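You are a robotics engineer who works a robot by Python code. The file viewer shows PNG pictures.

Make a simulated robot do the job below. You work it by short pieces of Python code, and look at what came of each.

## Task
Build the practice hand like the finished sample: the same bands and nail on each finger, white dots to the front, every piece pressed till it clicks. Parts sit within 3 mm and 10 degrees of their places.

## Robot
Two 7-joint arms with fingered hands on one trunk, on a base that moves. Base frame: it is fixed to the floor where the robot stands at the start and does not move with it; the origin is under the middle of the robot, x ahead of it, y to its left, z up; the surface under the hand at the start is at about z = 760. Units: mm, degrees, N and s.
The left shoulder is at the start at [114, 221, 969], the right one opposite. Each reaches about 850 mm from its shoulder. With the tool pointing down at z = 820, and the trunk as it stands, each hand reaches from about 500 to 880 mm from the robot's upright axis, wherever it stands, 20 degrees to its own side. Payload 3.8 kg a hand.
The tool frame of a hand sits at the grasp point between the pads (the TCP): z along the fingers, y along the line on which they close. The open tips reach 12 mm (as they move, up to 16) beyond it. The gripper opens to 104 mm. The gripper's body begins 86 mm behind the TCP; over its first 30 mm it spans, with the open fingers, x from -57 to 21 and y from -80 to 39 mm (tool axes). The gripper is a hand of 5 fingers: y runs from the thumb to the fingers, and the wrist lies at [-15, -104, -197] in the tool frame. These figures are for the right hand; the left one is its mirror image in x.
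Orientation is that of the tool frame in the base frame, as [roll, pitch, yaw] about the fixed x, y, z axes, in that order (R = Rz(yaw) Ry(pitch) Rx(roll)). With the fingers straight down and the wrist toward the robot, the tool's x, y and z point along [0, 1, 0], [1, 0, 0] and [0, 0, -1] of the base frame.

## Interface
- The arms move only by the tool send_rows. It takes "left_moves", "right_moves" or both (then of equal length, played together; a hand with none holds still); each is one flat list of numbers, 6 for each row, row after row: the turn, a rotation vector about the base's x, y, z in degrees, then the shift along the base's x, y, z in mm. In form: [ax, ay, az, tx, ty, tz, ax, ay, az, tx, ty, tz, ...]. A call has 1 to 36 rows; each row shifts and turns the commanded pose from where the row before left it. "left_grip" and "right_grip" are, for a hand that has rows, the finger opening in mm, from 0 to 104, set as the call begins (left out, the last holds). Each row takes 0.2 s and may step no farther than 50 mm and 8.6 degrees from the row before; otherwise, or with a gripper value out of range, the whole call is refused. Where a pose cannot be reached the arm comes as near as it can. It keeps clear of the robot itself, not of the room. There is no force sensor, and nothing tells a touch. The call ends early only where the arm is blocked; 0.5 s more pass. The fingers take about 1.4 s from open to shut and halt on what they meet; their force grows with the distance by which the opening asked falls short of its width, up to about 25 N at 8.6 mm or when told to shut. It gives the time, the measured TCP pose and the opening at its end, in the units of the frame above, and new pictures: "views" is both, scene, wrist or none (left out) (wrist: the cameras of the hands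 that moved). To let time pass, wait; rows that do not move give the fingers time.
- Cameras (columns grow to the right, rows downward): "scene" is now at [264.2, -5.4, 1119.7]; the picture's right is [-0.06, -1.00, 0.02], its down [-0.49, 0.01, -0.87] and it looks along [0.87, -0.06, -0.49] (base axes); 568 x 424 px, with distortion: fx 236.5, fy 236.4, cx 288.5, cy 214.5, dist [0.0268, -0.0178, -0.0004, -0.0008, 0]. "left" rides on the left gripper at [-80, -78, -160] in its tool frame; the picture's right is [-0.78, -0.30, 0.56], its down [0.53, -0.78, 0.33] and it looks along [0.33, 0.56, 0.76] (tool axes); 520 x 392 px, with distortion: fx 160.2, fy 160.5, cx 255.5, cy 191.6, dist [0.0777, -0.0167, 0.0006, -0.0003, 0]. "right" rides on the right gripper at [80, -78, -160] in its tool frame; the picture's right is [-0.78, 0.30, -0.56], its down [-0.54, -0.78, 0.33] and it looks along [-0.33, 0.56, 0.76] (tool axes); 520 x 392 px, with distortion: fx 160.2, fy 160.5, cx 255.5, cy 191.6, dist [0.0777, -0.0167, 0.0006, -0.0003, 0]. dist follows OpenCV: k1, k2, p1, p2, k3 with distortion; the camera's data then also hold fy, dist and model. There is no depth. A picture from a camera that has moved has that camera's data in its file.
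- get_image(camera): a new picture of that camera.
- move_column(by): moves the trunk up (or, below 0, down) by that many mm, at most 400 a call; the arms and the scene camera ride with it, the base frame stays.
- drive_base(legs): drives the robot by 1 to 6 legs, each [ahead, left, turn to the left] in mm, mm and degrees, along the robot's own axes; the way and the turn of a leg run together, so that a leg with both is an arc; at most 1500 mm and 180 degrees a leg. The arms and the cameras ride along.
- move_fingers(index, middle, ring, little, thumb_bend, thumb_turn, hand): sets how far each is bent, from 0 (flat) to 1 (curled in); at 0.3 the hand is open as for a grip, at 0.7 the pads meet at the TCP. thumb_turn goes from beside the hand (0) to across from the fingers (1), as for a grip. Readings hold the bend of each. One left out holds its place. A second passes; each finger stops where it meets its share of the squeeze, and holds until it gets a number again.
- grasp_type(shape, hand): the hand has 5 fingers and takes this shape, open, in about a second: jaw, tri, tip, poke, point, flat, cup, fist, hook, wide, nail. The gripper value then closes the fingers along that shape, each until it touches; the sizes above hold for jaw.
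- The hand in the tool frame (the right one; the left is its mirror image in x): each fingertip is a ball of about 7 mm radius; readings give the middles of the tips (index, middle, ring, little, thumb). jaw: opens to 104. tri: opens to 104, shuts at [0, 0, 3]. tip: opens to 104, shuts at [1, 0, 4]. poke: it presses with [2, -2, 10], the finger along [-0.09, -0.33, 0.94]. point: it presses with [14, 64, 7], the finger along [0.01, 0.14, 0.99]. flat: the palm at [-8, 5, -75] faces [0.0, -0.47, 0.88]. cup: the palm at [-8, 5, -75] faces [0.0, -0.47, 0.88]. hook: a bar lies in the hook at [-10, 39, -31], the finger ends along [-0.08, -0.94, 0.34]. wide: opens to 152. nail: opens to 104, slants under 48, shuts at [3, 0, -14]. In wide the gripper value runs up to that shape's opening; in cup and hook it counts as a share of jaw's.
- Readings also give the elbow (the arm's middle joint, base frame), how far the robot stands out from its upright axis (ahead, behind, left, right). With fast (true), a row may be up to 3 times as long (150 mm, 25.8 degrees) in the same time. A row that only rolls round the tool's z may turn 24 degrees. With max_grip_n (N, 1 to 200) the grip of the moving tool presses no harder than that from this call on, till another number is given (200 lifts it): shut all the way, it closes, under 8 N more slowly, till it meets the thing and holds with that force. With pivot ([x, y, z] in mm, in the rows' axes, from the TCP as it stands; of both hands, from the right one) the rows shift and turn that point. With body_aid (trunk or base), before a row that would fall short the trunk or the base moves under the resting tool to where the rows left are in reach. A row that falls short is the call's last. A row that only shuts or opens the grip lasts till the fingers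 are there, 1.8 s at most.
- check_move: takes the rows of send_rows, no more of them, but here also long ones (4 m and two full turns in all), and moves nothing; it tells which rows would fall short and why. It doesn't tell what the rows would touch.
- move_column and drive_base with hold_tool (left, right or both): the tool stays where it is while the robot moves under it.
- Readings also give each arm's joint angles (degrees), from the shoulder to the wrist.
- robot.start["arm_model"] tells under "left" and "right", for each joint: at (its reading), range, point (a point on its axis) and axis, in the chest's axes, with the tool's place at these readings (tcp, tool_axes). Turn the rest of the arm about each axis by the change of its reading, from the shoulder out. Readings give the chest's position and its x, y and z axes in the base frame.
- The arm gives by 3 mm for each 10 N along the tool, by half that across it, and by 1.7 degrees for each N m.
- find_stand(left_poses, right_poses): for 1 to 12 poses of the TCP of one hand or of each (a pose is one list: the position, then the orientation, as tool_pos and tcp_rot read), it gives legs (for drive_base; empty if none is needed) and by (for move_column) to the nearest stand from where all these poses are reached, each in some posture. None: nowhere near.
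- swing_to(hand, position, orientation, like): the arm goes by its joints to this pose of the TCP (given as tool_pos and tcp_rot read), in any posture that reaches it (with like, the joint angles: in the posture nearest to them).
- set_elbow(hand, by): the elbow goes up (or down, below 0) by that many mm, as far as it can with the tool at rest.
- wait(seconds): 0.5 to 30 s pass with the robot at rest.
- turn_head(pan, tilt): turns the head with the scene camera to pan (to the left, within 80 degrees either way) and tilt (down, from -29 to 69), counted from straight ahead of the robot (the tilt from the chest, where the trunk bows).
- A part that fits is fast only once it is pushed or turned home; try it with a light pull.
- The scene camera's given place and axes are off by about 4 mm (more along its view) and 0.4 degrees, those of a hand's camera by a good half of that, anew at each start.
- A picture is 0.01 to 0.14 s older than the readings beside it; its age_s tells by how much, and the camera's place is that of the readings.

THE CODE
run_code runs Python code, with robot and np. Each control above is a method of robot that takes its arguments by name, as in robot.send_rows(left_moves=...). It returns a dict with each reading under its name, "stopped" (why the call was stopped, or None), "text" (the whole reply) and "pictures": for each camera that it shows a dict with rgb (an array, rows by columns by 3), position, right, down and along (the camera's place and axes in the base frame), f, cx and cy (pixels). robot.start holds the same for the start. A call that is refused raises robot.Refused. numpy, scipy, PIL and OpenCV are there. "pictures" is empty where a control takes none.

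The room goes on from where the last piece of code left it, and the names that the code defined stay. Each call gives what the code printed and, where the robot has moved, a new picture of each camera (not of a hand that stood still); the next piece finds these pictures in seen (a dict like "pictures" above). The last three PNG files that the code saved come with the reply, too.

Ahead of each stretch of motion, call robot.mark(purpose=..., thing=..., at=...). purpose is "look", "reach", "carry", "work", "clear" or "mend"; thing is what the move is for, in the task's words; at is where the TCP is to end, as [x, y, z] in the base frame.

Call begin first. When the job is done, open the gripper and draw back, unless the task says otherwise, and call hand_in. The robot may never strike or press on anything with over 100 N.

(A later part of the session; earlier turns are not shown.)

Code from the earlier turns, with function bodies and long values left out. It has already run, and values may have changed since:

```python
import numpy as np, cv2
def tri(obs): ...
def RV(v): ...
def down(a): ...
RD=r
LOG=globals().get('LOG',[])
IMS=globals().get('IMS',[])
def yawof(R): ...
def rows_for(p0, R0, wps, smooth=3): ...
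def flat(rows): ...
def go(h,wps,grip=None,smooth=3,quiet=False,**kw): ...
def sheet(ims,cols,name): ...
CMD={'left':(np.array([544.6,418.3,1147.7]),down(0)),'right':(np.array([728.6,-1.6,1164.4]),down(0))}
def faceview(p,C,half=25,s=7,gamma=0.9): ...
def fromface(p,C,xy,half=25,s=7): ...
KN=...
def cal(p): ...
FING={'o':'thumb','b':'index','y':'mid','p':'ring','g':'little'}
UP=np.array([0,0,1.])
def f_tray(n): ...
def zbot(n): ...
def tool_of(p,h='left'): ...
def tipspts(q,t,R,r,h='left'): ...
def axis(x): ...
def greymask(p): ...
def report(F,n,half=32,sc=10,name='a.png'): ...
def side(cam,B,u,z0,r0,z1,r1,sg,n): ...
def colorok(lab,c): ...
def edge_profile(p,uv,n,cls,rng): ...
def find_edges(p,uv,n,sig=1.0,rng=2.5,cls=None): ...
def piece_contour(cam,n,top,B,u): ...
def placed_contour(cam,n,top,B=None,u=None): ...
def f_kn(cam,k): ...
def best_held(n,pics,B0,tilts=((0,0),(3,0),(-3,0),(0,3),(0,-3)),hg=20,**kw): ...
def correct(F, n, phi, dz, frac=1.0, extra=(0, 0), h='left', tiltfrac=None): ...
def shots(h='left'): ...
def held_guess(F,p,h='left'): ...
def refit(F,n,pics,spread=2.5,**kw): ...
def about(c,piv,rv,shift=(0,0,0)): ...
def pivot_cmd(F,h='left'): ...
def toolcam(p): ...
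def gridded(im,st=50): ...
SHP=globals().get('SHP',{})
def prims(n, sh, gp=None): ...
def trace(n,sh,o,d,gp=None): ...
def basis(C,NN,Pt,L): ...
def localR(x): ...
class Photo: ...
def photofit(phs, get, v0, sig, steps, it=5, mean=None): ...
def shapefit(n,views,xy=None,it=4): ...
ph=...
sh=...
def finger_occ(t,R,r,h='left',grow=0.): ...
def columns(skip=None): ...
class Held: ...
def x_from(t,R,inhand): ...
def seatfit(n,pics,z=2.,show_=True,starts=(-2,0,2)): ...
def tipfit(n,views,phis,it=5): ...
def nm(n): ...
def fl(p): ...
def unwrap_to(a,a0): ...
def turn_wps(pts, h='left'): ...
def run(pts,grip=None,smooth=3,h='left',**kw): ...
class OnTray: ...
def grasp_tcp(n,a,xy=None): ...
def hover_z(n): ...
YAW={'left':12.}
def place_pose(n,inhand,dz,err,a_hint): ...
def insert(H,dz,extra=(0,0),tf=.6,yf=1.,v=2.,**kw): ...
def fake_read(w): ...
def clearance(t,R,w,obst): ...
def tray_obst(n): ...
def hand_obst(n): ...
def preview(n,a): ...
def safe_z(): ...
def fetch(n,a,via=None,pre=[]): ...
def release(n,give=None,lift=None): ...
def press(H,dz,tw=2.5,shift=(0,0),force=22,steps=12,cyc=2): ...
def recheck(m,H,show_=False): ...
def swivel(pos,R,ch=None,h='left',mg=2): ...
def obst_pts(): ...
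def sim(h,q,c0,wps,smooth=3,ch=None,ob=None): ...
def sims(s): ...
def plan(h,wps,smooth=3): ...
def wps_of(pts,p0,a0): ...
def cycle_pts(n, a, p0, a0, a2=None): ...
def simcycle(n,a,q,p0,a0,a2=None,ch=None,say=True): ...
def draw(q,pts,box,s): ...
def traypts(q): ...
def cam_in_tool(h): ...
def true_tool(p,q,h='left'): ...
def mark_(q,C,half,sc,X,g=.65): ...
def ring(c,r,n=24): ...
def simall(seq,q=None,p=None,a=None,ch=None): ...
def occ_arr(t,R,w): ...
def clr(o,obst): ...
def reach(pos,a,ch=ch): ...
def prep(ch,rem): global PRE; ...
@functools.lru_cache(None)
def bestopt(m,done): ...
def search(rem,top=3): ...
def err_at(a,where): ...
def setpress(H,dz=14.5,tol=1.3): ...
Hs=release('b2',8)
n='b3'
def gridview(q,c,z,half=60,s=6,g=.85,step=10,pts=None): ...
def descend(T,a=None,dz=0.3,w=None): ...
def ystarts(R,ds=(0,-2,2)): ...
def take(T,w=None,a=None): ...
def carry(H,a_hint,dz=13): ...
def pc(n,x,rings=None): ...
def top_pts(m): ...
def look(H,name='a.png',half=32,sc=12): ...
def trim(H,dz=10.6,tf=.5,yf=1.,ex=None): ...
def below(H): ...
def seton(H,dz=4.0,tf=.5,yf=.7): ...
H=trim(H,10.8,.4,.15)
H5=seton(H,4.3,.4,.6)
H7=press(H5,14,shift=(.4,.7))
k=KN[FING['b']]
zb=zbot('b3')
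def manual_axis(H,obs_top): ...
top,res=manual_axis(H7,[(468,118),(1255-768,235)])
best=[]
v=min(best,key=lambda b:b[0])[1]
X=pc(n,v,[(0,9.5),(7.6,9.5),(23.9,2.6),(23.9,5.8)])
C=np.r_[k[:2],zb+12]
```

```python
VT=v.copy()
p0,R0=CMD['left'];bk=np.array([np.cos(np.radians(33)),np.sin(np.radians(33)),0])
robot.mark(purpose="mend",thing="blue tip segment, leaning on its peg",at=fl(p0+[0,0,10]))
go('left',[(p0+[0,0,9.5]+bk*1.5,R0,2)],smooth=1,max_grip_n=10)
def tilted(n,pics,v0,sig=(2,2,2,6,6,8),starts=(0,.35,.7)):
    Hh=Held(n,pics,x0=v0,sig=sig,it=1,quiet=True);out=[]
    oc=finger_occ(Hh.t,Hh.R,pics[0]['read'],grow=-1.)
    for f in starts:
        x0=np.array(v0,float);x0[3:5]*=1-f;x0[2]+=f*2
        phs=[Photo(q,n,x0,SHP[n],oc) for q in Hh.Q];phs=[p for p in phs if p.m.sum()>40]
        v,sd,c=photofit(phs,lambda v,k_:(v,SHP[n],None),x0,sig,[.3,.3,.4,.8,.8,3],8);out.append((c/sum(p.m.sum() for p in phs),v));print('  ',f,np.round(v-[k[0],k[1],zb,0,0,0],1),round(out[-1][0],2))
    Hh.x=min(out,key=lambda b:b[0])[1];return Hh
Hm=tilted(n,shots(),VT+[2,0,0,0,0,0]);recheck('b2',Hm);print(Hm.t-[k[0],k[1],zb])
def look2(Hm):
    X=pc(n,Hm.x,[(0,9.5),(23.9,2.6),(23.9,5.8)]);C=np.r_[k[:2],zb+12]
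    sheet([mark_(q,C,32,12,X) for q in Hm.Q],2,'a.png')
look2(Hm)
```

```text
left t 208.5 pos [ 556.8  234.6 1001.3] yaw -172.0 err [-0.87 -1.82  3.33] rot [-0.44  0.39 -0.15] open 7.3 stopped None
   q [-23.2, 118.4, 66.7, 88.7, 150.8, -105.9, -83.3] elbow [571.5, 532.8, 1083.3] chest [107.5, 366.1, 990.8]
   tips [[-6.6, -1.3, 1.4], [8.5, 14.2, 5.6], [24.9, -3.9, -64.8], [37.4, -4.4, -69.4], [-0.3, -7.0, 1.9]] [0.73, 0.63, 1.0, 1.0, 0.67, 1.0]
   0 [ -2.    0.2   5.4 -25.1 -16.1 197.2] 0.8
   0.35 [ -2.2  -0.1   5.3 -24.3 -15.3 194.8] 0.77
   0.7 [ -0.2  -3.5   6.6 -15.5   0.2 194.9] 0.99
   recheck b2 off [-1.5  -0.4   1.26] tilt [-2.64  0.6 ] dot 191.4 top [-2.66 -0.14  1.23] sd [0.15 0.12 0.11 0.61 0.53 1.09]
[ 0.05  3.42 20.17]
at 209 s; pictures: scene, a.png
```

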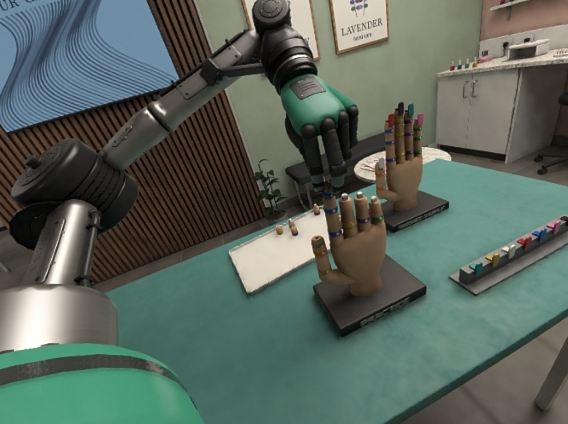

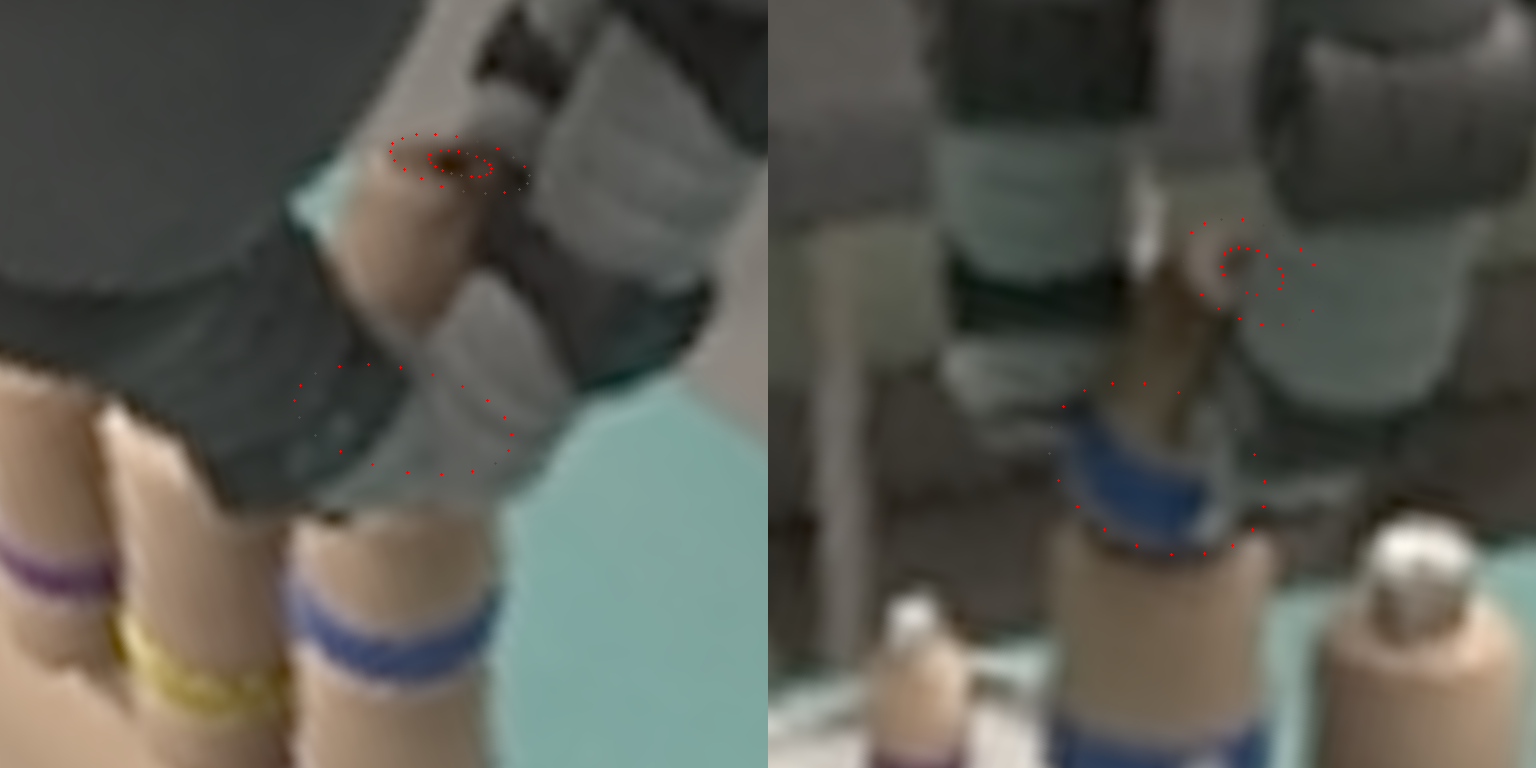

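```python
u=axis(Hm.x);rv=np.cross(u,UP);rv=rv/np.linalg.norm(rv)*np.degrees(np.arccos(u[2]));print(rv)
c0=CMD['left'];piv=c0[0]+Hm.x[:3]-Hm.t
for f in (.3,.5,.7,1.):
    c=about(c0,piv,rv*f,(0,0,2*f));s=sim('left',RD['left_joint angles'],c0,[(c[0],c[1],5,3)],1);print(f,sims(s))
    rows,_,_=rows_for(*c0,[(c[0],c[1],5,3)],1);print('    ',[l for l in robot.check_move(left_moves=flat(rows))['text'].split('\n') if 'fingertips' not in l])
sc=Hm.Q[1];hc=Hm.Q[0];C=np.r_[k[:2],zb+25]
sheet([faceview(hc,C,64,6,.6),faceview(sc,C,64,6,.6)],2,'a.png')
```

```text
[-14.43  23.82   0.  ]
0.3 arm clearance 177, ik err 0.2, lowest elbow 1072, margin 9, max step 2, q end [ -26.  115.   67.   87.  155. -105.  -87.] elbow [ 572.  544. 1072.]
     ['every row is in reach']
0.5 arm clearance 177, ik err 0.2, lowest elbow 1063, margin 6, max step 2, q end [ -27.  114.   67.   86.  158. -105.  -89.] elbow [ 573.  549. 1063.]
     ['every row is in reach']
0.7 arm clearance 177, ik err 0.2, lowest elbow 1055, margin 2, max step 2, q end [ -29.  112.   67.   85.  162. -104.  -91.] elbow [ 575.  554. 1055.]
     ['every row is in reach']
1.0 arm clearance 177, ik err 0.2, lowest elbow 1016, margin 2, max step 9, q end [ -51.  109.   92.   84.  162. -105.  -89.] elbow [ 583.  554. 1016.]
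     ['every row is in reach']
at 209 s; pictures: scene, a.png
```

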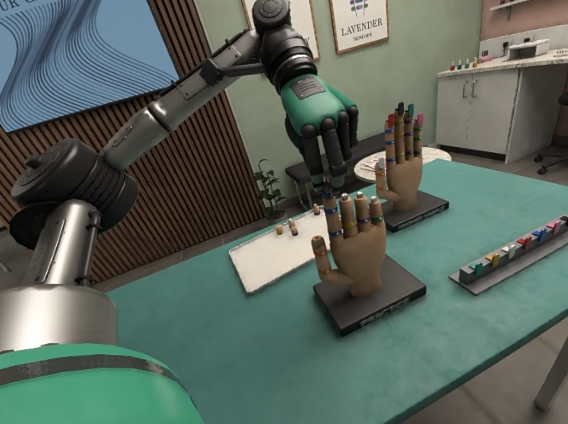

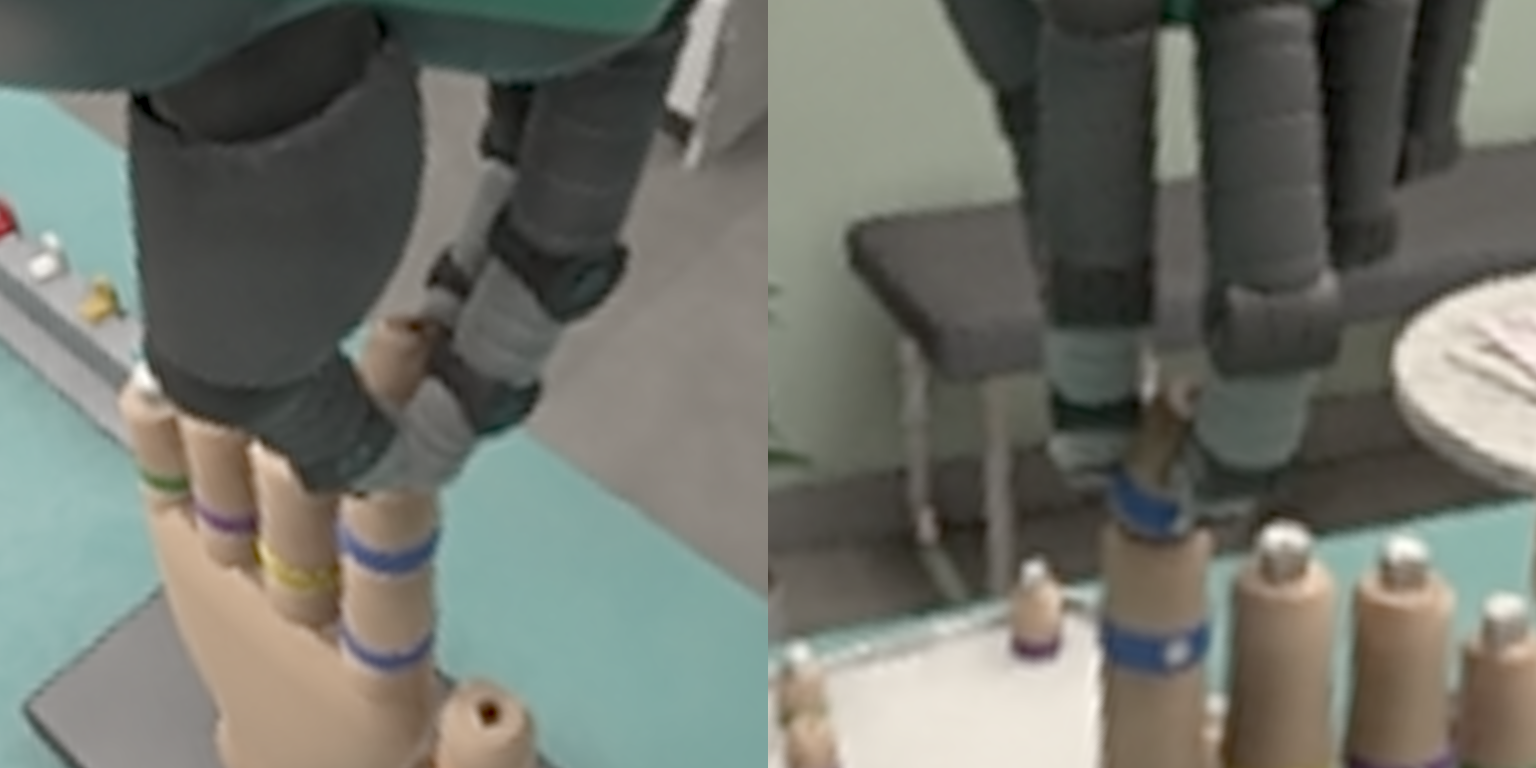

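```python
c=about(c0,piv,rv*.55,(0,0,2.6))
go('left',[(c[0],c[1],3,3)],smooth=2)
def carried(H,pics): 
    t,R=tool_of(pics[0]);t0,R0=tool_of(H.pics[0]);dR=pics[0]['cmd']['left'][1]@H.cmd[1].T;M=dR@localR(H.x);u=M[:,2]
    return np.r_[H.x[:3],np.degrees(np.arctan(u[:2]/u[2])),np.degrees(np.arctan2(M[1,0],M[0,0]))%360]
pics=shots();v0=carried(Hm,pics);v0[:3]=[k[0]-1.5,k[1],zb+6.5];print(v0)
Hm2=tilted(n,pics,v0,starts=(0,.35,-.35));recheck('b2',Hm2);print(Hm2.t-[k[0],k[1],zb]);look2(Hm2)
```

```text
left t 210.4 pos [560.  238.5 998.1] yaw -173.0 err [-0.92  0.11 -0.94] rot [ 0.14 -0.1  -0.26] open 8.3 stopped None
   q [-27.1, 113.7, 66.9, 86.1, 159.6, -104.7, -89.0] elbow [574.7, 548.9, 1061.4] chest [108.0, 365.9, 990.9]
   tips [[-7.0, -0.6, -0.1], [8.5, 14.2, 5.6], [24.9, -3.9, -64.8], [37.4, -4.4, -69.4], [-1.1, -7.7, 1.1]] [0.73, 0.63, 1.0, 1.0, 0.67, 1.0]
[555.14 231.16 986.26 -10.76  -6.57 197.52]
   0 [ -1.5  -0.    6.1 -12.3  -4.5 187.6] 0.71
   0.35 [ -0.6  -0.1   6.1 -14.3  -4.6 188.9] 0.69
   -0.35 [ -0.6   0.4   6.1 -15.   -6.2 191.1] 0.75
   recheck b2 off [-1.87  0.06  2.39] tilt [-1.73  1.19] dot 191.0 top [-2.62  0.58  2.37] sd [0.13 0.1  0.09 0.5  0.39 0.9 ]
[ 3.44  5.77 19.  ]
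at 210 s; pictures: scene, left, a.png
```

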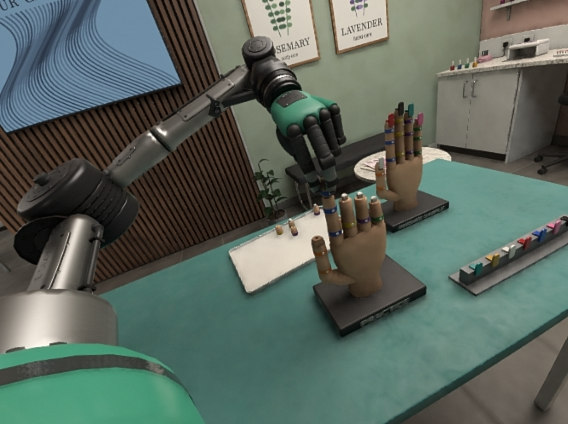

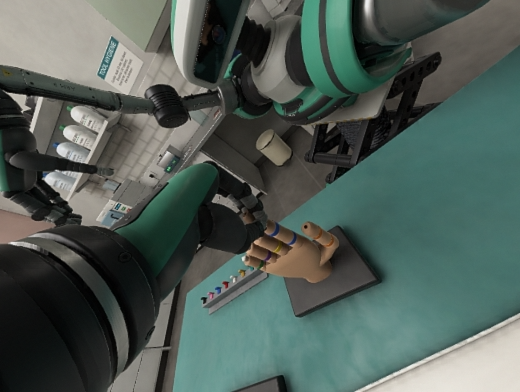

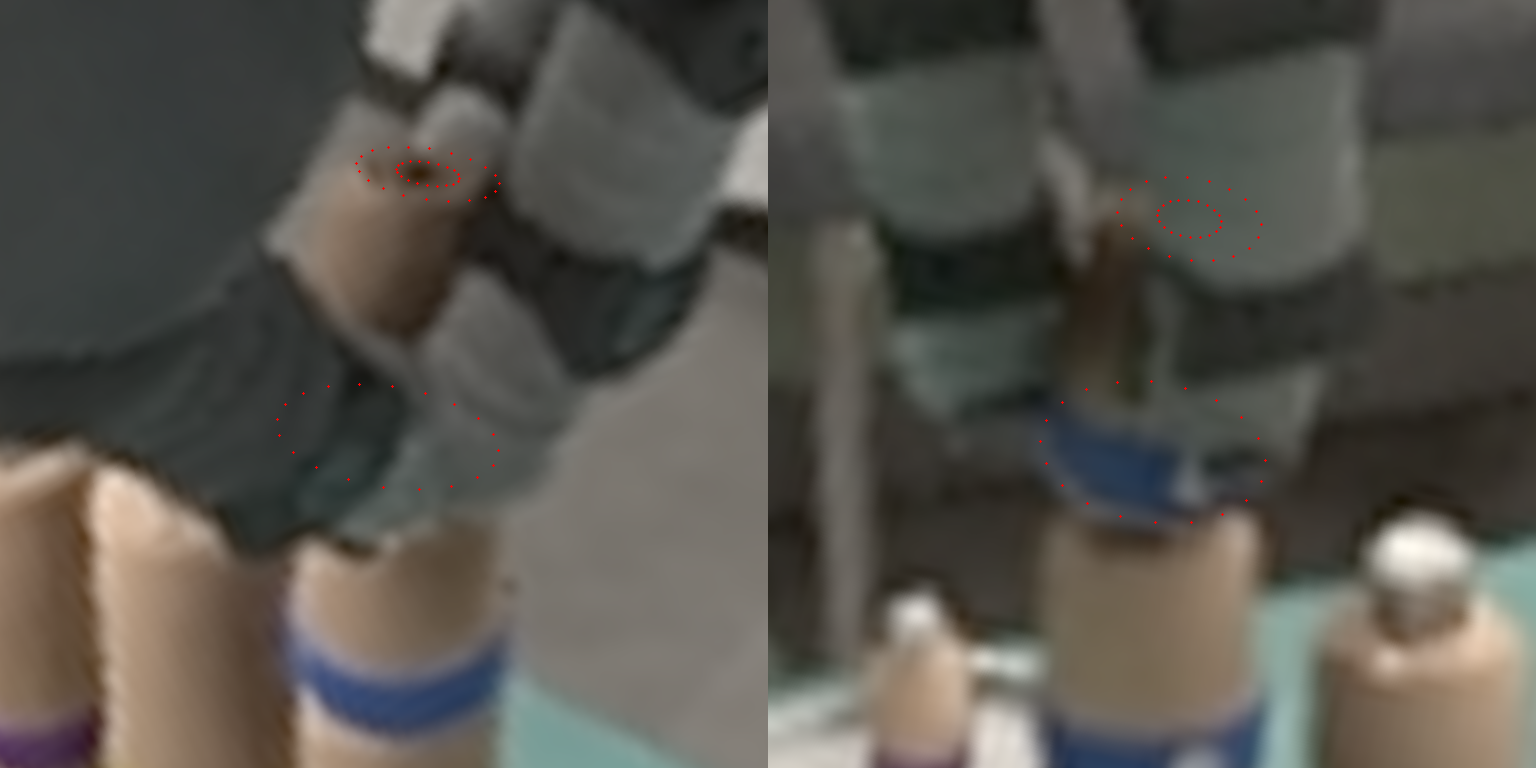

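```python
Hm2.x[:]=[k[0]-1,k[1],zb+6.1,-12.8,-5.,190]
u=axis(Hm2.x);rv=np.cross(u,UP);rv=rv/np.linalg.norm(rv)*np.degrees(np.arccos(u[2]));c0=CMD['left'];piv=c0[0]+Hm2.x[:3]-Hm2.t
c=about(c0,piv,rv*1.03+[0,0,2],(0,0,.3));w=[(c[0],c[1],3,2.5)];assert plan('left',w,2)
go('left',w,smooth=2)
pics=shots();v0=carried(Hm2,pics);v0[:3]=[k[0]-1,k[1],zb+7];print(v0)
Hm3=tilted(n,pics,v0,sig=(1.5,1.5,1.5,4,4,6),starts=(0,));recheck('b2',Hm3);print(Hm3.t-[k[0],k[1],zb]);look2(Hm3)
```

```text
7 rows: every row is in reach | model: arm clearance 181, ik err 0.2, lowest elbow 1007, margin 2, max step 8, q end [ -57.  109.   98.   84.  162. -105.  -85.] elbow [ 585.  553. 1007.]
left t 212.1 pos [562.9 239.4 997.5] yaw -172.1 err [-0.55 -0.25  0.04] rot [ 0.1  -0.24 -0.09] open 8.5 stopped None
   q [-45.1, 108.8, 85.0, 84.0, 165.1, -104.4, -86.9] elbow [584.3, 555.0, 1019.2] chest [109.7, 365.1, 986.3]
   tips [[-7.0, 0.3, 0.9], [8.5, 14.2, 5.6], [24.9, -3.9, -64.8], [37.4, -4.4, -69.4], [-0.7, -5.4, 1.0]] [0.73, 0.63, 1.0, 1.0, 0.67, 1.0]
[555.64 231.16 986.76   0.47  -0.07 192.53]
   0 [ -0.3   0.2   6.2  -2.7  -1.3 193. ] 1.04
   recheck b2 off [-0.93 -0.15  1.81] tilt [0.55 1.43] dot 191.4 top [-0.69  0.47  1.8 ] sd [0.19 0.16 0.09 0.6  0.47 1.09]
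[ 5.42  5.53 16.98]
at 212 s; pictures: scene, left, a.png
```

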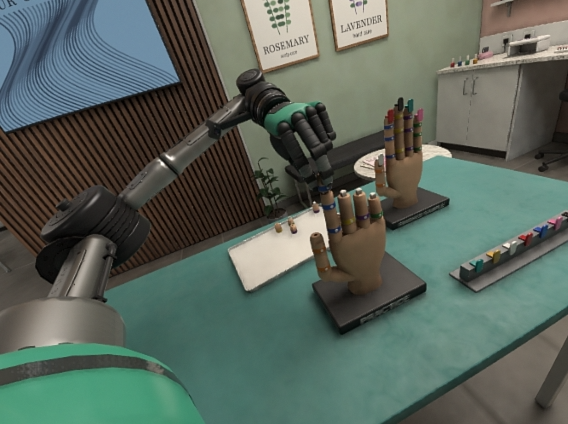

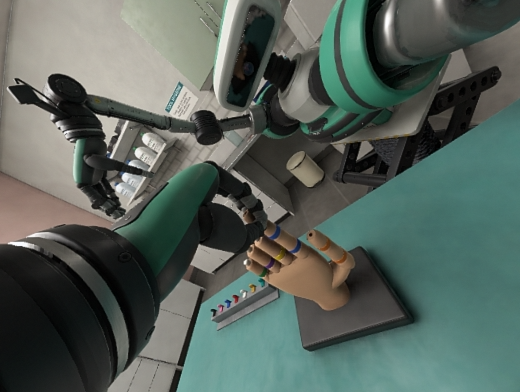

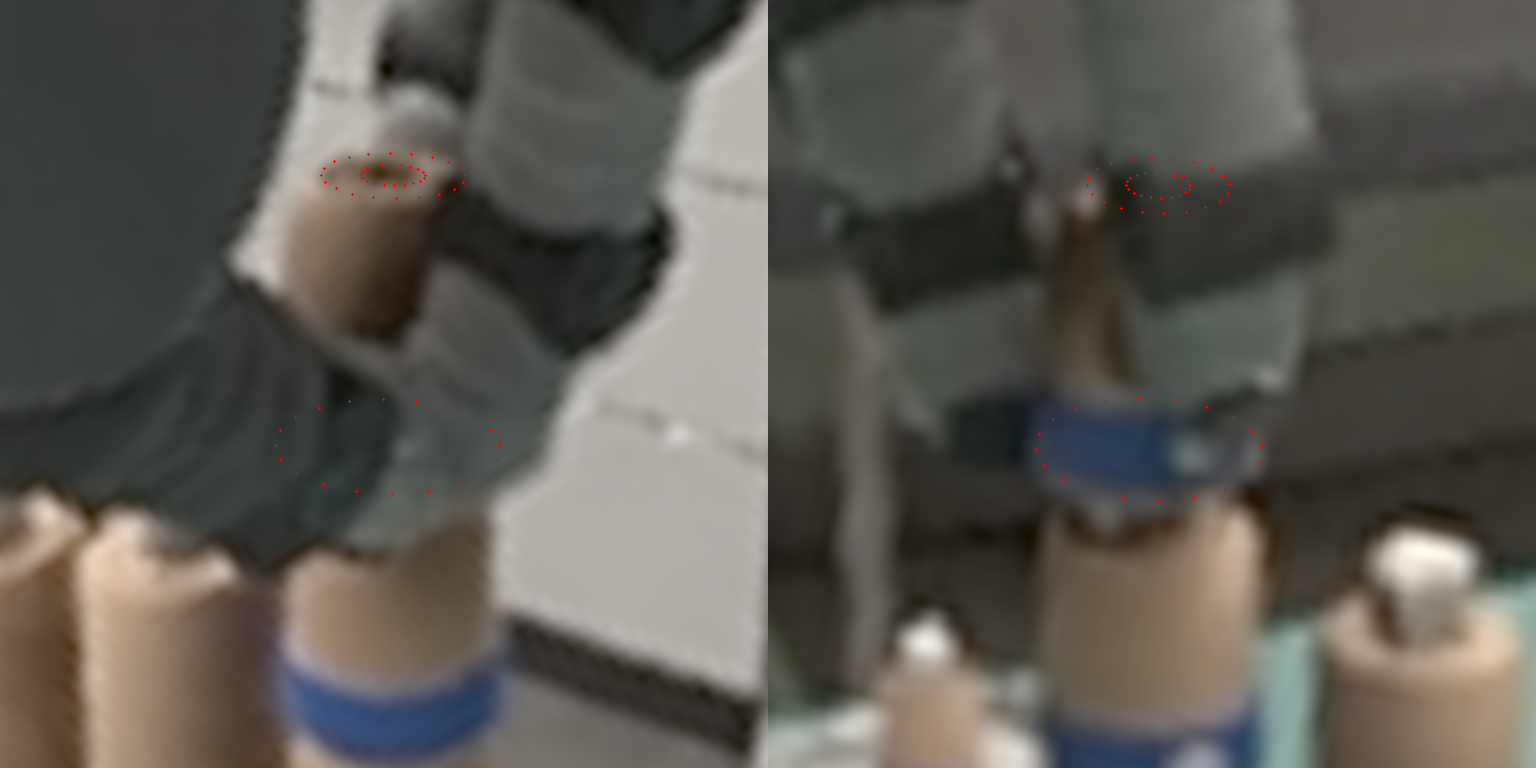

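```python
C=np.r_[k[:2],zbot('b2')-8]
def lines(m): 
    kk=KN[FING[m[0]]];return np.vstack([ring([kk[0],kk[1],zbot(m)+.7+z],SHP[m][0],24) for z in(.5,7.6)])
X=np.vstack([lines('b1'),lines('b2'),lines('y1')])
sheet([mark_(q,C,44,6,X) for q in (H5.Q[1],Hm.Q[1],Hm3.Q[1],H5.Q[0],Hm.Q[0],Hm3.Q[0])],3,'a.png')
for Hh in (H5,Hm,Hm3):
    for m in('b1','b2','y1'): recheck(m,Hh)
```

```text
recheck b1 off [-1.64 -0.11  0.43] tilt [2.01 0.95] dot 189.1 top [-0.24  0.55  0.4 ] sd [0.13 0.07 0.13 0.44 0.21 0.86]
   recheck b2 off [-0.94  0.29  0.77] tilt [0.22 1.61] dot 196.3 top [-0.85  1.    0.76] sd [0.14 0.08 0.11 0.57 0.34 1.03]
   recheck y1 off [-0.91  0.05  0.85] tilt [-1.35  0.42] dot 197.6 top [-1.97  0.38  0.84] sd [0.16 0.12 0.17 0.45 0.21 1.79]
   recheck b1 off [-1.76 -0.21  0.54] tilt [1.5  0.71] dot 186.1 top [-0.71  0.29  0.53] sd [0.13 0.08 0.12 0.47 0.23 0.94]
   recheck b2 off [-1.5  -0.4   1.26] tilt [-2.64  0.6 ] dot 191.4 top [-2.66 -0.14  1.23] sd [0.15 0.12 0.11 0.61 0.53 1.09]
   recheck y1 off [-0.68  0.22  1.74] tilt [-3.1   0.56] dot 196.4 top [-3.11  0.66  1.68] sd [0.13 0.13 0.18 0.42 0.24 1.88]
   recheck b1 off [-1.6  -0.25  0.48] tilt [1.29 1.07] dot 187.8 top [-0.71  0.5   0.46] sd [0.13 0.07 0.12 0.36 0.2  1.01]
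   recheck b2 off [-0.93 -0.15  1.81] tilt [0.55 1.43] dot 191.4 top [-0.69  0.47  1.8 ] sd [0.19 0.16 0.09 0.6  0.47 1.09]
   recheck y1 off [-1.57  0.12  1.21] tilt [-1.42  0.2 ] dot 195.0 top [-2.69  0.27  1.19] sd [0.12 0.1  0.11 0.26 0.17 1.5 ]
at 212 s; pictures: a.png
```

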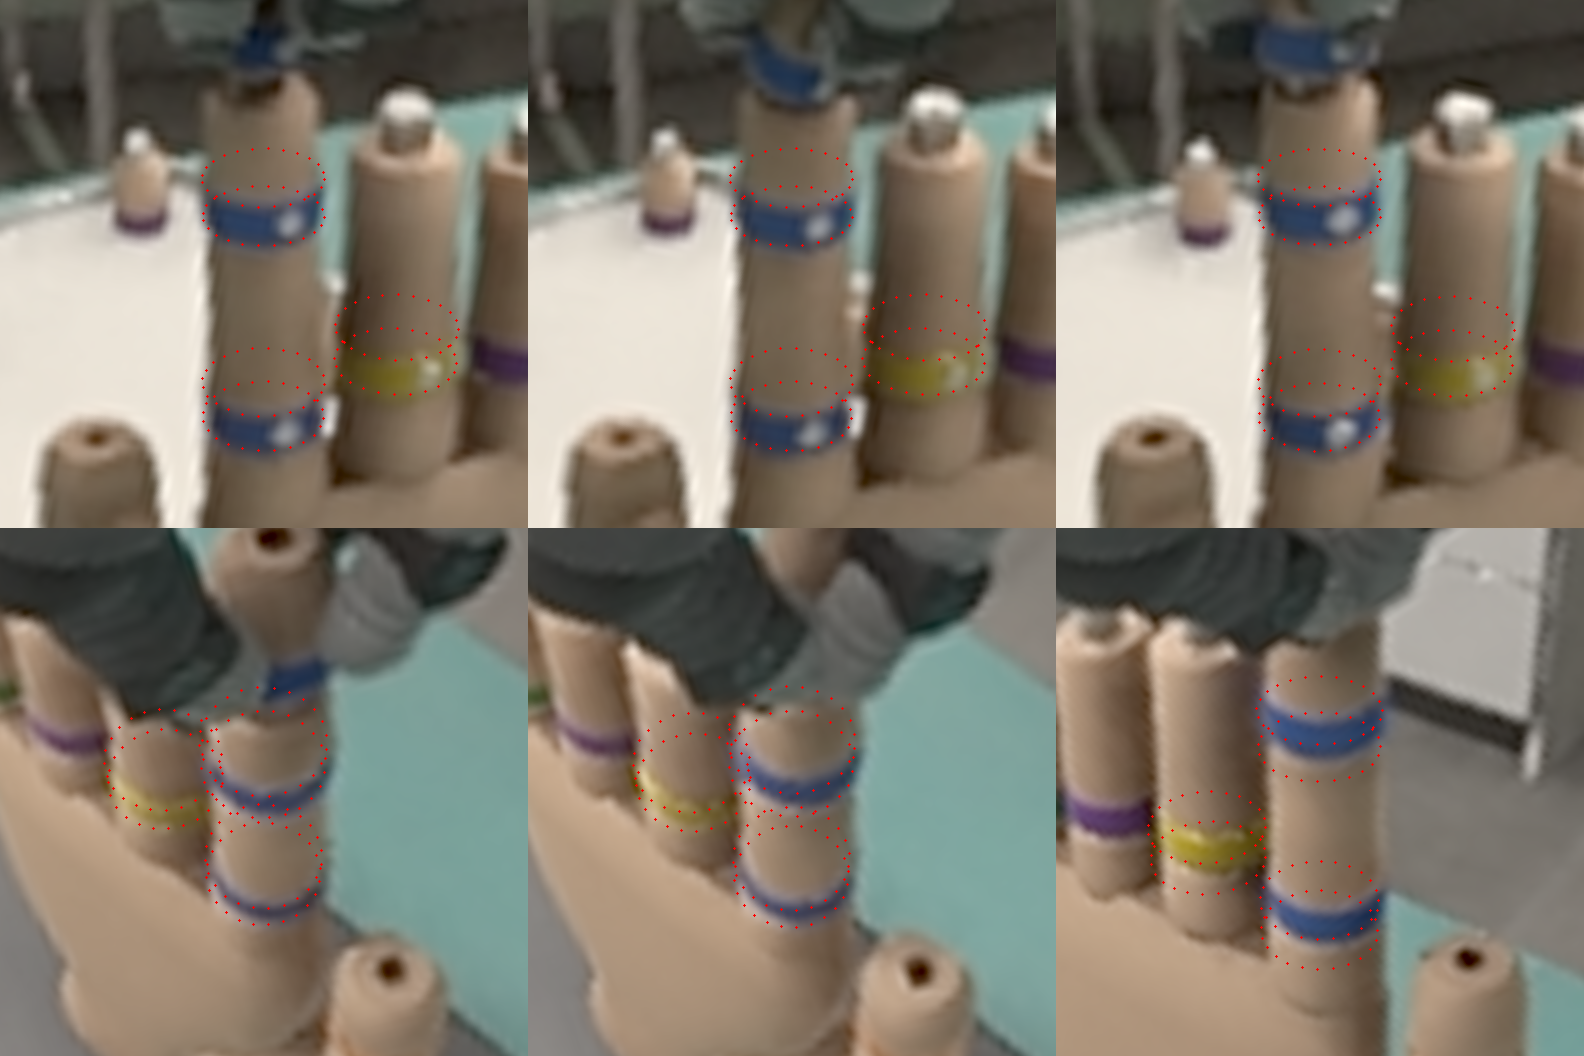

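```python
p0,R0=CMD['left'];robot.mark(purpose="work",thing="press on the blue tip segment of the index finger",at=fl(p0-[0,0,5]))
go('left',[(p0+[0.3,0.1,-5],R0,1.3)],smooth=1,max_grip_n=13)
Hm4=tilted(n,shots(),Hm3.x*[1,1,1,.5,.5,1]-[0,0,1,0,0,0],sig=(1.5,1.5,2,4,4,6),starts=(0,));recheck('b2',Hm4);print(Hm4.t-[k[0],k[1],zb]);look2(Hm4)
```

```text
left t 213.1 pos [563.8 239.1 996.8] yaw -172.4 err [ 0.05 -0.65  4.34] rot [-0.35 -0.04 -0.14] open 6.4 stopped None
   q [-45.3, 108.5, 84.9, 84.2, 165.3, -104.2, -87.5] elbow [582.9, 557.1, 1019.1] chest [109.2, 365.2, 986.5]
   tips [[-7.4, -1.5, 1.1], [10.6, 14.9, 6.1], [24.9, -3.9, -64.8], [37.4, -4.4, -69.4], [-1.3, -5.8, 0.1]] [0.73, 0.63, 1.0, 1.0, 0.67, 1.0]
   0 [  0.4  -0.1   5.4  -4.4  -3.6 194.6] 1.09
   recheck b2 off [-1.71 -0.63  2.76] tilt [-2.09  3.31] dot 188.9 top [-2.62  0.81  2.7 ] sd [0.17 0.14 0.09 0.51 0.46 1.08]
[ 4.64  5.3  15.16]
at 213 s; pictures: scene, a.png
```

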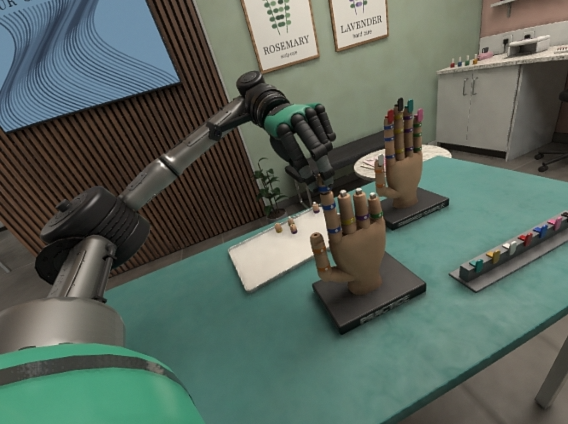

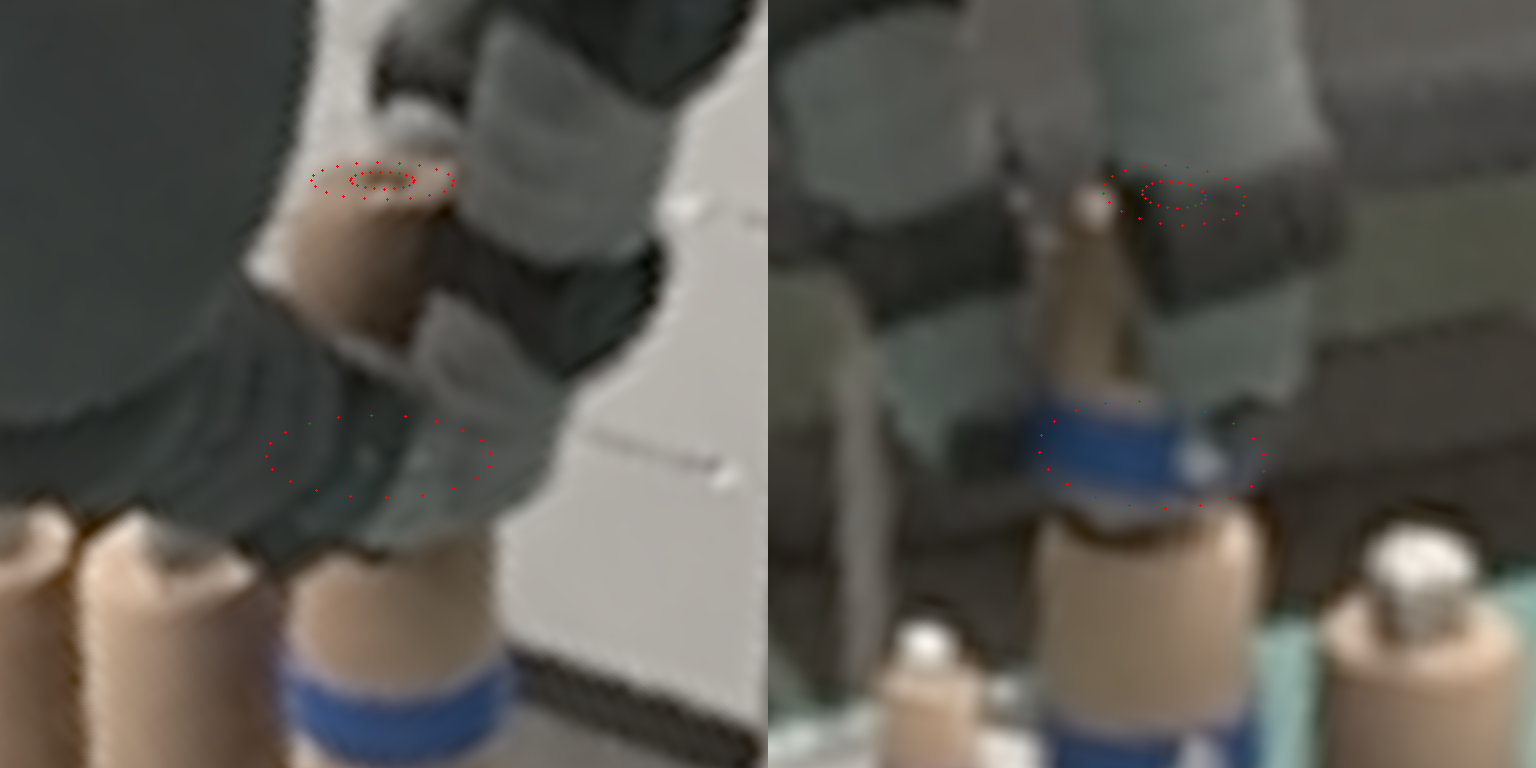

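```python
for h,cm,r in LOG:
    if r.get('left_shape')=='poke' or (55<r['clock']<108):
        print(r['clock'],r['left_shape'],'cmd',np.round(cm['left'][0],1),'yaw %.0f'%yawof(cm['left'][1]),'err',np.round(np.array(r['left_tool_pos'])-cm['left'][0],1),'w',r['left_opening'],[r['left_fingertips'][i] for i in(0,1,4)],r['left_bend'])
pk=[p for p in IMS if p['read'].get('left_shape')=='poke'];print([(p['id'],p['cam'],p['read']['clock']) for p in pk])
ims=[]
for p in pk:
    if p['cam']=='scene':
        t,R=tool_of(p);ims.append(faceview(cal(p),t+[0,0,0],50,4,.6))
for p in pk:
    if p['cam']=='left':
        t,R=tool_of(p);ims.append(faceview(cal(p),t+[0,0,0],50,4,.6))
sheet(ims,4,'a.png')
```

```text
50.0 poke cmd [551.9 263.7 943. ] yaw 12 err [-2.3  0.6  1.4] w 0.0 [[-2.3, 3.3, 4.1], [9.4, -3.1, -41.4], [-11.1, 0.5, -37.8]] [0.68, 0.9, 0.93, 0.92, 1.0, 0.93]
52.5 poke cmd [552.3 264.  905.5] yaw 12 err [-2.8  0.2  4.4] w 0.0 [[-2.7, -3.3, 1.3], [9.3, -3.9, -46.6], [-6.4, -3.4, -40.8]] [0.72, 0.93, 0.95, 0.96, 1.0, 1.0]
54.4 poke cmd [552.3 268.  951.5] yaw 12 err [-1.3  1.9 -1.2] w 0.0 [[-1.9, 1.5, 3.1], [9.3, -3.9, -46.6], [-6.4, -3.4, -40.8]] [0.71, 0.93, 0.95, 0.96, 1.0, 1.0]
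55.3 tri cmd [552.3 268.  951.5] yaw 12 err [-0.8  1.6 -1.6] w 95.3 [[-7.7, 55.1, 3.6], [8.9, 51.5, 4.8], [0.4, -55.8, 2.2]] [0.32, 0.36, 0.95, 0.96, 0.33, 0.98]
60.4 tri cmd [690.1 393.8 811.4] yaw -133 err [-0.5  1.5 -1.1] w 34.2 [[-7.6, 23.1, 4.0], [9.0, 23.6, 3.3], [0.1, -24.2, 3.4]] [0.58, 0.57, 0.95, 0.96, 0.57, 1.0]
61.7 tri cmd [687.4 391.5 780.2] yaw -133 err [-1.8  0.5 -1.7] w 34.2 [[-7.6, 23.1, 4.0], [9.0, 23.6, 3.3], [0.1, -24.2, 3.4]] [0.58, 0.57, 0.95, 0.96, 0.57, 1.0]
63.2 tri cmd [687.4 391.5 780.2] yaw -133 err [-2.1  1.3  0.3] w 14.9 [[-8.8, 10.2, 3.8], [8.9, 13.5, 3.5], [0.7, -18.0, 3.6]] [0.68, 0.66, 0.95, 0.96, 0.62, 1.0]
69.2 tri cmd [554.8 260.6 921.6] yaw 29 err [-1.1  0.8  0.8] w 10.9 [[-8.9, 8.9, 4.0], [8.8, 12.0, 2.6], [-0.3, -15.4, 3.4]] [0.69, 0.67, 1.0, 1.0, 0.64, 1.0]
70.7 tri cmd [555.2 261.2 909.5] yaw 27 err [-2.3 -0.   5.6] w 11.6 [[-8.7, 8.5, 2.7], [10.5, 10.1, 3.2], [-0.3, -15.4, 3.4]] [0.7, 0.69, 1.0, 1.0, 0.64, 1.0]
72.0 tri cmd [556.4 260.8 911.3] yaw 22 err [-2.9  0.8  2.6] w 11.4 [[-8.7, 8.5, 2.7], [10.5, 10.1, 3.2], [-1.1, -14.3, 2.7]] [0.7, 0.69, 1.0, 1.0, 0.64, 1.0]
72.6 tri cmd [556.4 260.8 913.3] yaw 22 err [-2.1 -0.   0.4] w 13.7 [[-9.3, 8.7, 2.3], [10.2, 10.9, 2.5], [-1.4, -16.9, 2.6]] [0.69, 0.68, 1.0, 1.0, 0.63, 1.0]
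74.5 tri cmd [556.4 260.8 955.3] yaw 20 err [-2.6  1.6  0.5] w 24.3 [[-8.9, 18.8, 4.5], [9.2, 18.2, 3.0], [0.1, -19.8, 3.6]] [0.61, 0.61, 0.95, 0.96, 0.6, 1.0]
76.1 poke cmd [556.4 260.8 955.3] yaw 20 err [-1.4  0.3 -0.6] w 0.0 [[-2.4, 5.7, 4.6], [8.7, -4.5, -41.3], [-11.0, 1.1, -37.6]] [0.67, 0.9, 0.92, 0.93, 1.0, 0.94]
78.2 poke cmd [552.3 261.2 932. ] yaw 20 err [-0.6 -0.9  5.2] w 0.0 [[-2.9, -1.9, 2.0], [9.4, -4.1, -46.8], [-6.2, -3.2, -41.7]] [0.71, 0.93, 0.95, 0.96, 1.0, 1.0]
79.3 poke cmd [552.3 261.2 926. ] yaw 20 err [-1.6 -0.9  7.4] w 0.0 [[-2.9, -1.9, 2.0], [9.4, -4.1, -46.8], [-6.0, -4.0, -41.6]] [0.71, 0.93, 0.95, 0.96, 1.0, 1.0]
81.2 poke cmd [555.3 263.2 966. ] yaw 20 err [-2.3 -0.4  1.2] w 0.0 [[-1.9, 0.6, 2.8], [9.4, -4.1, -46.8], [-6.3, -2.8, -40.7]] [0.71, 0.93, 0.95, 0.96, 1.0, 1.0]
82.1 tri cmd [555.3 263.2 966. ] yaw 20 err [-1.5  0.4  0.1] w 96.7 [[-7.4, 53.8, 3.9], [8.9, 56.1, 3.9], [1.1, -56.8, 1.9]] [0.33, 0.33, 0.95, 0.96, 0.33, 0.97]
88.6 tri cmd [861.7 236.7 834.9] yaw 22 err [-1.9  0.5  1. ] w 32.3 [[-8.2, 23.6, 4.7], [9.3, 22.6, 3.6], [0.3, -22.9, 2.8]] [0.58, 0.58, 0.95, 0.96, 0.58, 1.0]
90.3 tri cmd [860.9 236.5 791.5] yaw 22 err [-2.3  0.8 -0.1] w 32.3 [[-8.2, 23.6, 4.7], [9.3, 22.6, 3.6], [0.3, -22.9, 2.8]] [0.58, 0.58, 0.95, 0.96, 0.58, 1.0]
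91.6 tri cmd [860.9 236.5 791.5] yaw 22 err [-2.4  0.8 -0.1] w 16.2 [[-9.5, 13.2, 3.2], [8.3, 13.7, 3.8], [0.2, -15.9, 1.9]] [0.65, 0.66, 0.96, 0.97, 0.63, 1.0]
97.6 tri cmd [562.9 205.2 962. ] yaw -147 err [-2.3  0.8 -1.4] w 13.8 [[-7.5, 13.5, 4.4], [8.8, 11.4, 3.9], [-0.1, -14.7, 3.1]] [0.66, 0.66, 1.0, 1.0, 0.63, 1.0]
99.2 tri cmd [563.7 205.7 953.2] yaw -152 err [-3.2  0.4  3.5] w 14.1 [[-8.2, 11.7, 3.9], [8.8, 11.4, 3.9], [-0.1, -14.7, 3.1]] [0.66, 0.67, 1.0, 1.0, 0.64, 1.0]
101.3 tri cmd [564.  205.7 946.7] yaw -152 err [-2.9  1.5  6.4] w 12.6 [[-8.5, 12.7, 2.7], [11.0, 10.1, 2.2], [-0.6, -14.5, 2.7]] [0.67, 0.67, 1.0, 1.0, 0.64, 1.0]
102.8 tri cmd [564.6 205.4 940.2] yaw -152 err [-2.7  2.3  8.3] w 12.3 [[-9.9, 11.4, 3.9], [11.0, 9.7, 2.4], [-1.4, -14.4, 1.9]] [0.67, 0.69, 1.0, 1.0, 0.63, 1.0]
103.6 tri cmd [564.6 205.4 948.5] yaw -152 err [-2.5  2.7  1.2] w 11.4 [[-8.9, 11.5, 4.3], [11.0, 9.7, 2.4], [-1.4, -14.4, 1.9]] [0.67, 0.68, 1.0, 1.0, 0.64, 1.0]
106.3 tri cmd [564.6 205.4 998.9] yaw -152 err [-2.5  1.7 -0.9] w 27.3 [[-8.8, 19.6, 3.0], [8.8, 19.0, 4.6], [-0.4, -20.3, 3.0]] [0.61, 0.61, 0.95, 0.96, 0.59, 1.0]
[(38, 'left', 50.0), (39, 'scene', 50.0), (40, 'left', 52.5), (41, 'scene', 52.5), (58, 'left', 78.2), (59, 'scene', 78.2), (60, 'left', 79.3), (61, 'scene', 79.3)]
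at 213 s; pictures: a.png
```

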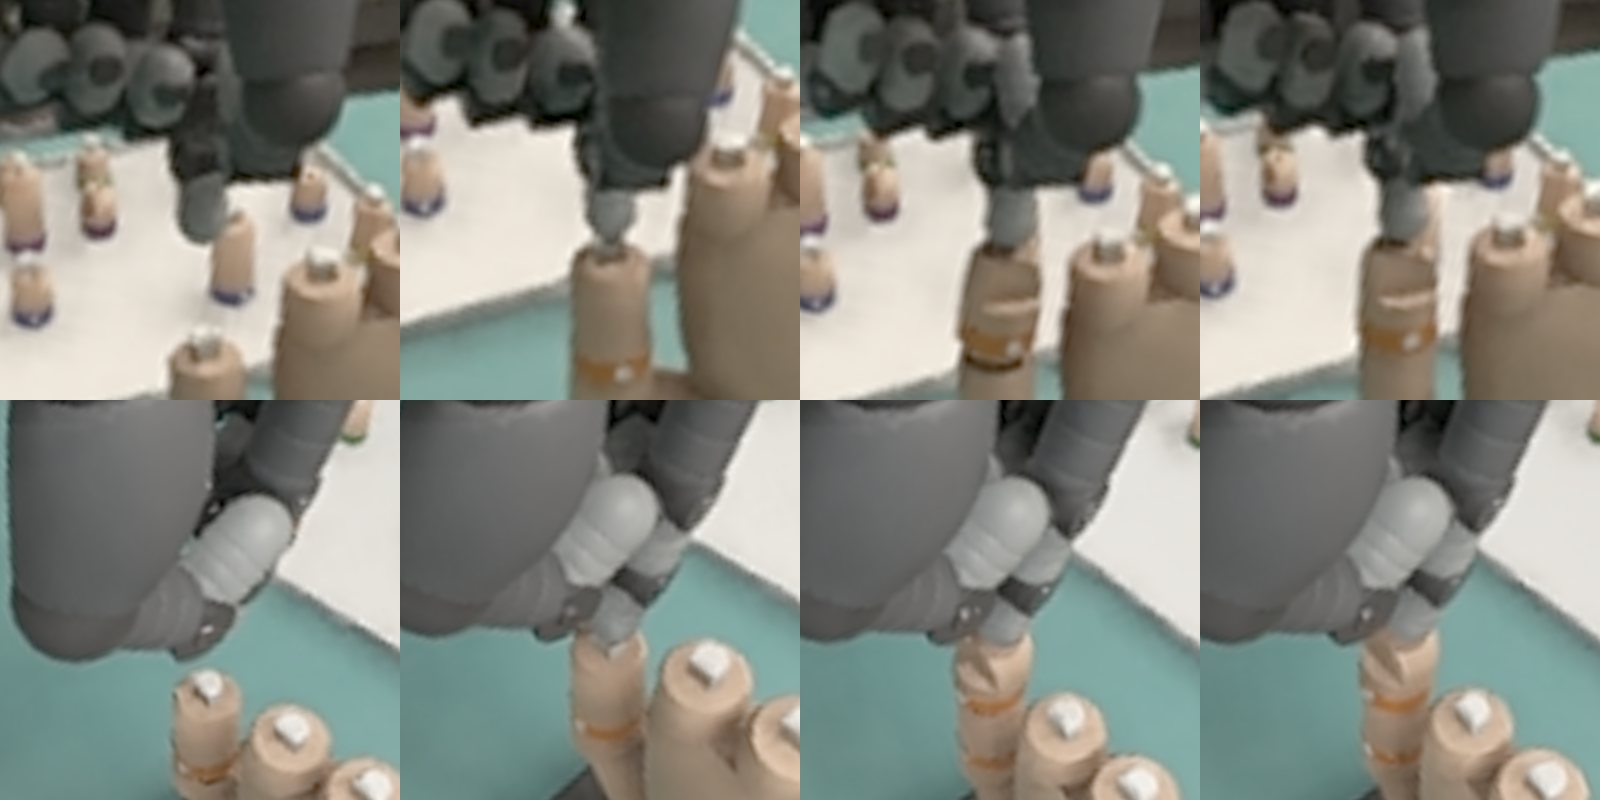

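```python
def pokeR(a,th=11): return down(a)@RV([-th,0,0])
TIP=np.array([-2.3,.3,3.])
p0,R0=CMD['left'];Rp=pokeR(-165);top=np.r_[k[:2]+[-.6,.3],zb+6+24];ph=top+[0,0,7+22]-Rp@TIP-[.5,-.5,0]
robot.mark(purpose="clear",thing=nm(n),at=fl(ph))
go('left',[(p0+[0,0,4.2],R0,2.2)],smooth=1,quiet=True,max_grip_n=8);p0=CMD['left'][0]
sh=R0@np.array([-1.,0,0])
w=[(p0+[0,0,.1],R0,.05),(p0+sh*1.2+[0,0,.5],R0,.6),(p0+sh*1.5+[0,0,26],R0,8),(ph,Rp,10,5)]
assert plan('left',w,2)
go('left',w,grip=38,smooth=2);YAW['left']=-165
Hs=seatfit(n,shots(),5.5,False,(-1.5,0,1.5));recheck('b2',Hs);recheck('b1',Hs);look(Hs)
```

```text
Traceback (most recent call last):
  File "code131", line 3, in <module>
    p0,R0=CMD['left'];Rp=pokeR(-165);top=np.r_[k[:2]+[-.6,.3],zb+6+24];ph=top+[0,0,7+22]-Rp@TIP-[.5,-.5,0]
                                                                          ~~~^~~~~~~~~~~
ValueError: operands could not be broadcast together with shapes (5,) (3,)
at 213 s; pictures: none, as the robot has not moved
```

```python
k=np.array(KN[FING['b']])
p0,R0=CMD['left'];Rp=pokeR(-165);top=np.r_[k[:2]+[-.6,.3],zb+6+24];ph=top+[0,0,7+22]-Rp@TIP-[.5,-.5,0]
robot.mark(purpose="clear",thing=nm(n),at=fl(ph))
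go('left',[(p0+[0,0,4.2],R0,2.2)],smooth=1,quiet=True,max_grip_n=8);p0=CMD['left'][0]
sh=R0@np.array([-1.,0,0])
w=[(p0+[0,0,.1],R0,.05),(p0+sh*1.2+[0,0,.5],R0,.6),(p0+sh*1.5+[0,0,26],R0,8),(ph,Rp,10,5)]
assert plan('left',w,2)
go('left',w,grip=38,smooth=2);YAW['left']=-165
Hs=seatfit(n,shots(),5.5,False,(-1.5,0,1.5));recheck('b2',Hs);recheck('b1',Hs);look(Hs)
```

```text
13 rows: every row is in reach | model: arm clearance 180, ik err 0.3, lowest elbow 1001, margin 2, max step 14, q end [ -47.  119.  102.   80.  149. -112.  -66.] elbow [ 589.  508. 1039.]
left t 218.1 pos [ 557.9  229.1 1041.2] yaw -165.0 err [ 0.93 -0.87 -0.45] rot [ 0.15 -0.17 -0.  ] open 38.1 stopped None
   q [-40.2, 118.6, 92.2, 80.5, 152.1, -110.5, -69.0] elbow [582.2, 515.3, 1054.3] chest [109.5, 365.0, 986.9]
   tips [[-9.5, 25.2, 3.4], [9.0, 25.2, 4.0], [25.5, -7.1, -55.2], [37.0, -8.1, -62.0], [0.4, -26.8, 3.2]] [0.55, 0.55, 0.95, 0.96, 0.56, 1.0]
b3 off [-2.18 -0.81  4.59] tilt [-1.23 -0.5 ] dot 195.5 sd [0.13 0.14 0.07 0.35 0.41 1.35] | tool-cmd [ 1.5   0.01 -1.93] in hand [-1.22 -6.72 55.1 ] [-0.01 12.08]
      tries [(4.6, 714), (4.5, 714), (4.7, 762)]
   recheck b2 off [-1.82 -0.44  1.09] tilt [0.36 0.81] dot 192.3 top [-1.66 -0.09  1.08] sd [0.15 0.12 0.1  0.54 0.44 1.03]
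   recheck b1 off [-1.75 -0.16  0.73] tilt [1.32 0.44] dot 187.2 top [-0.83  0.15  0.72] sd [0.12 0.08 0.11 0.46 0.22 0.89]
at 218 s; pictures: scene, left, a.png
```

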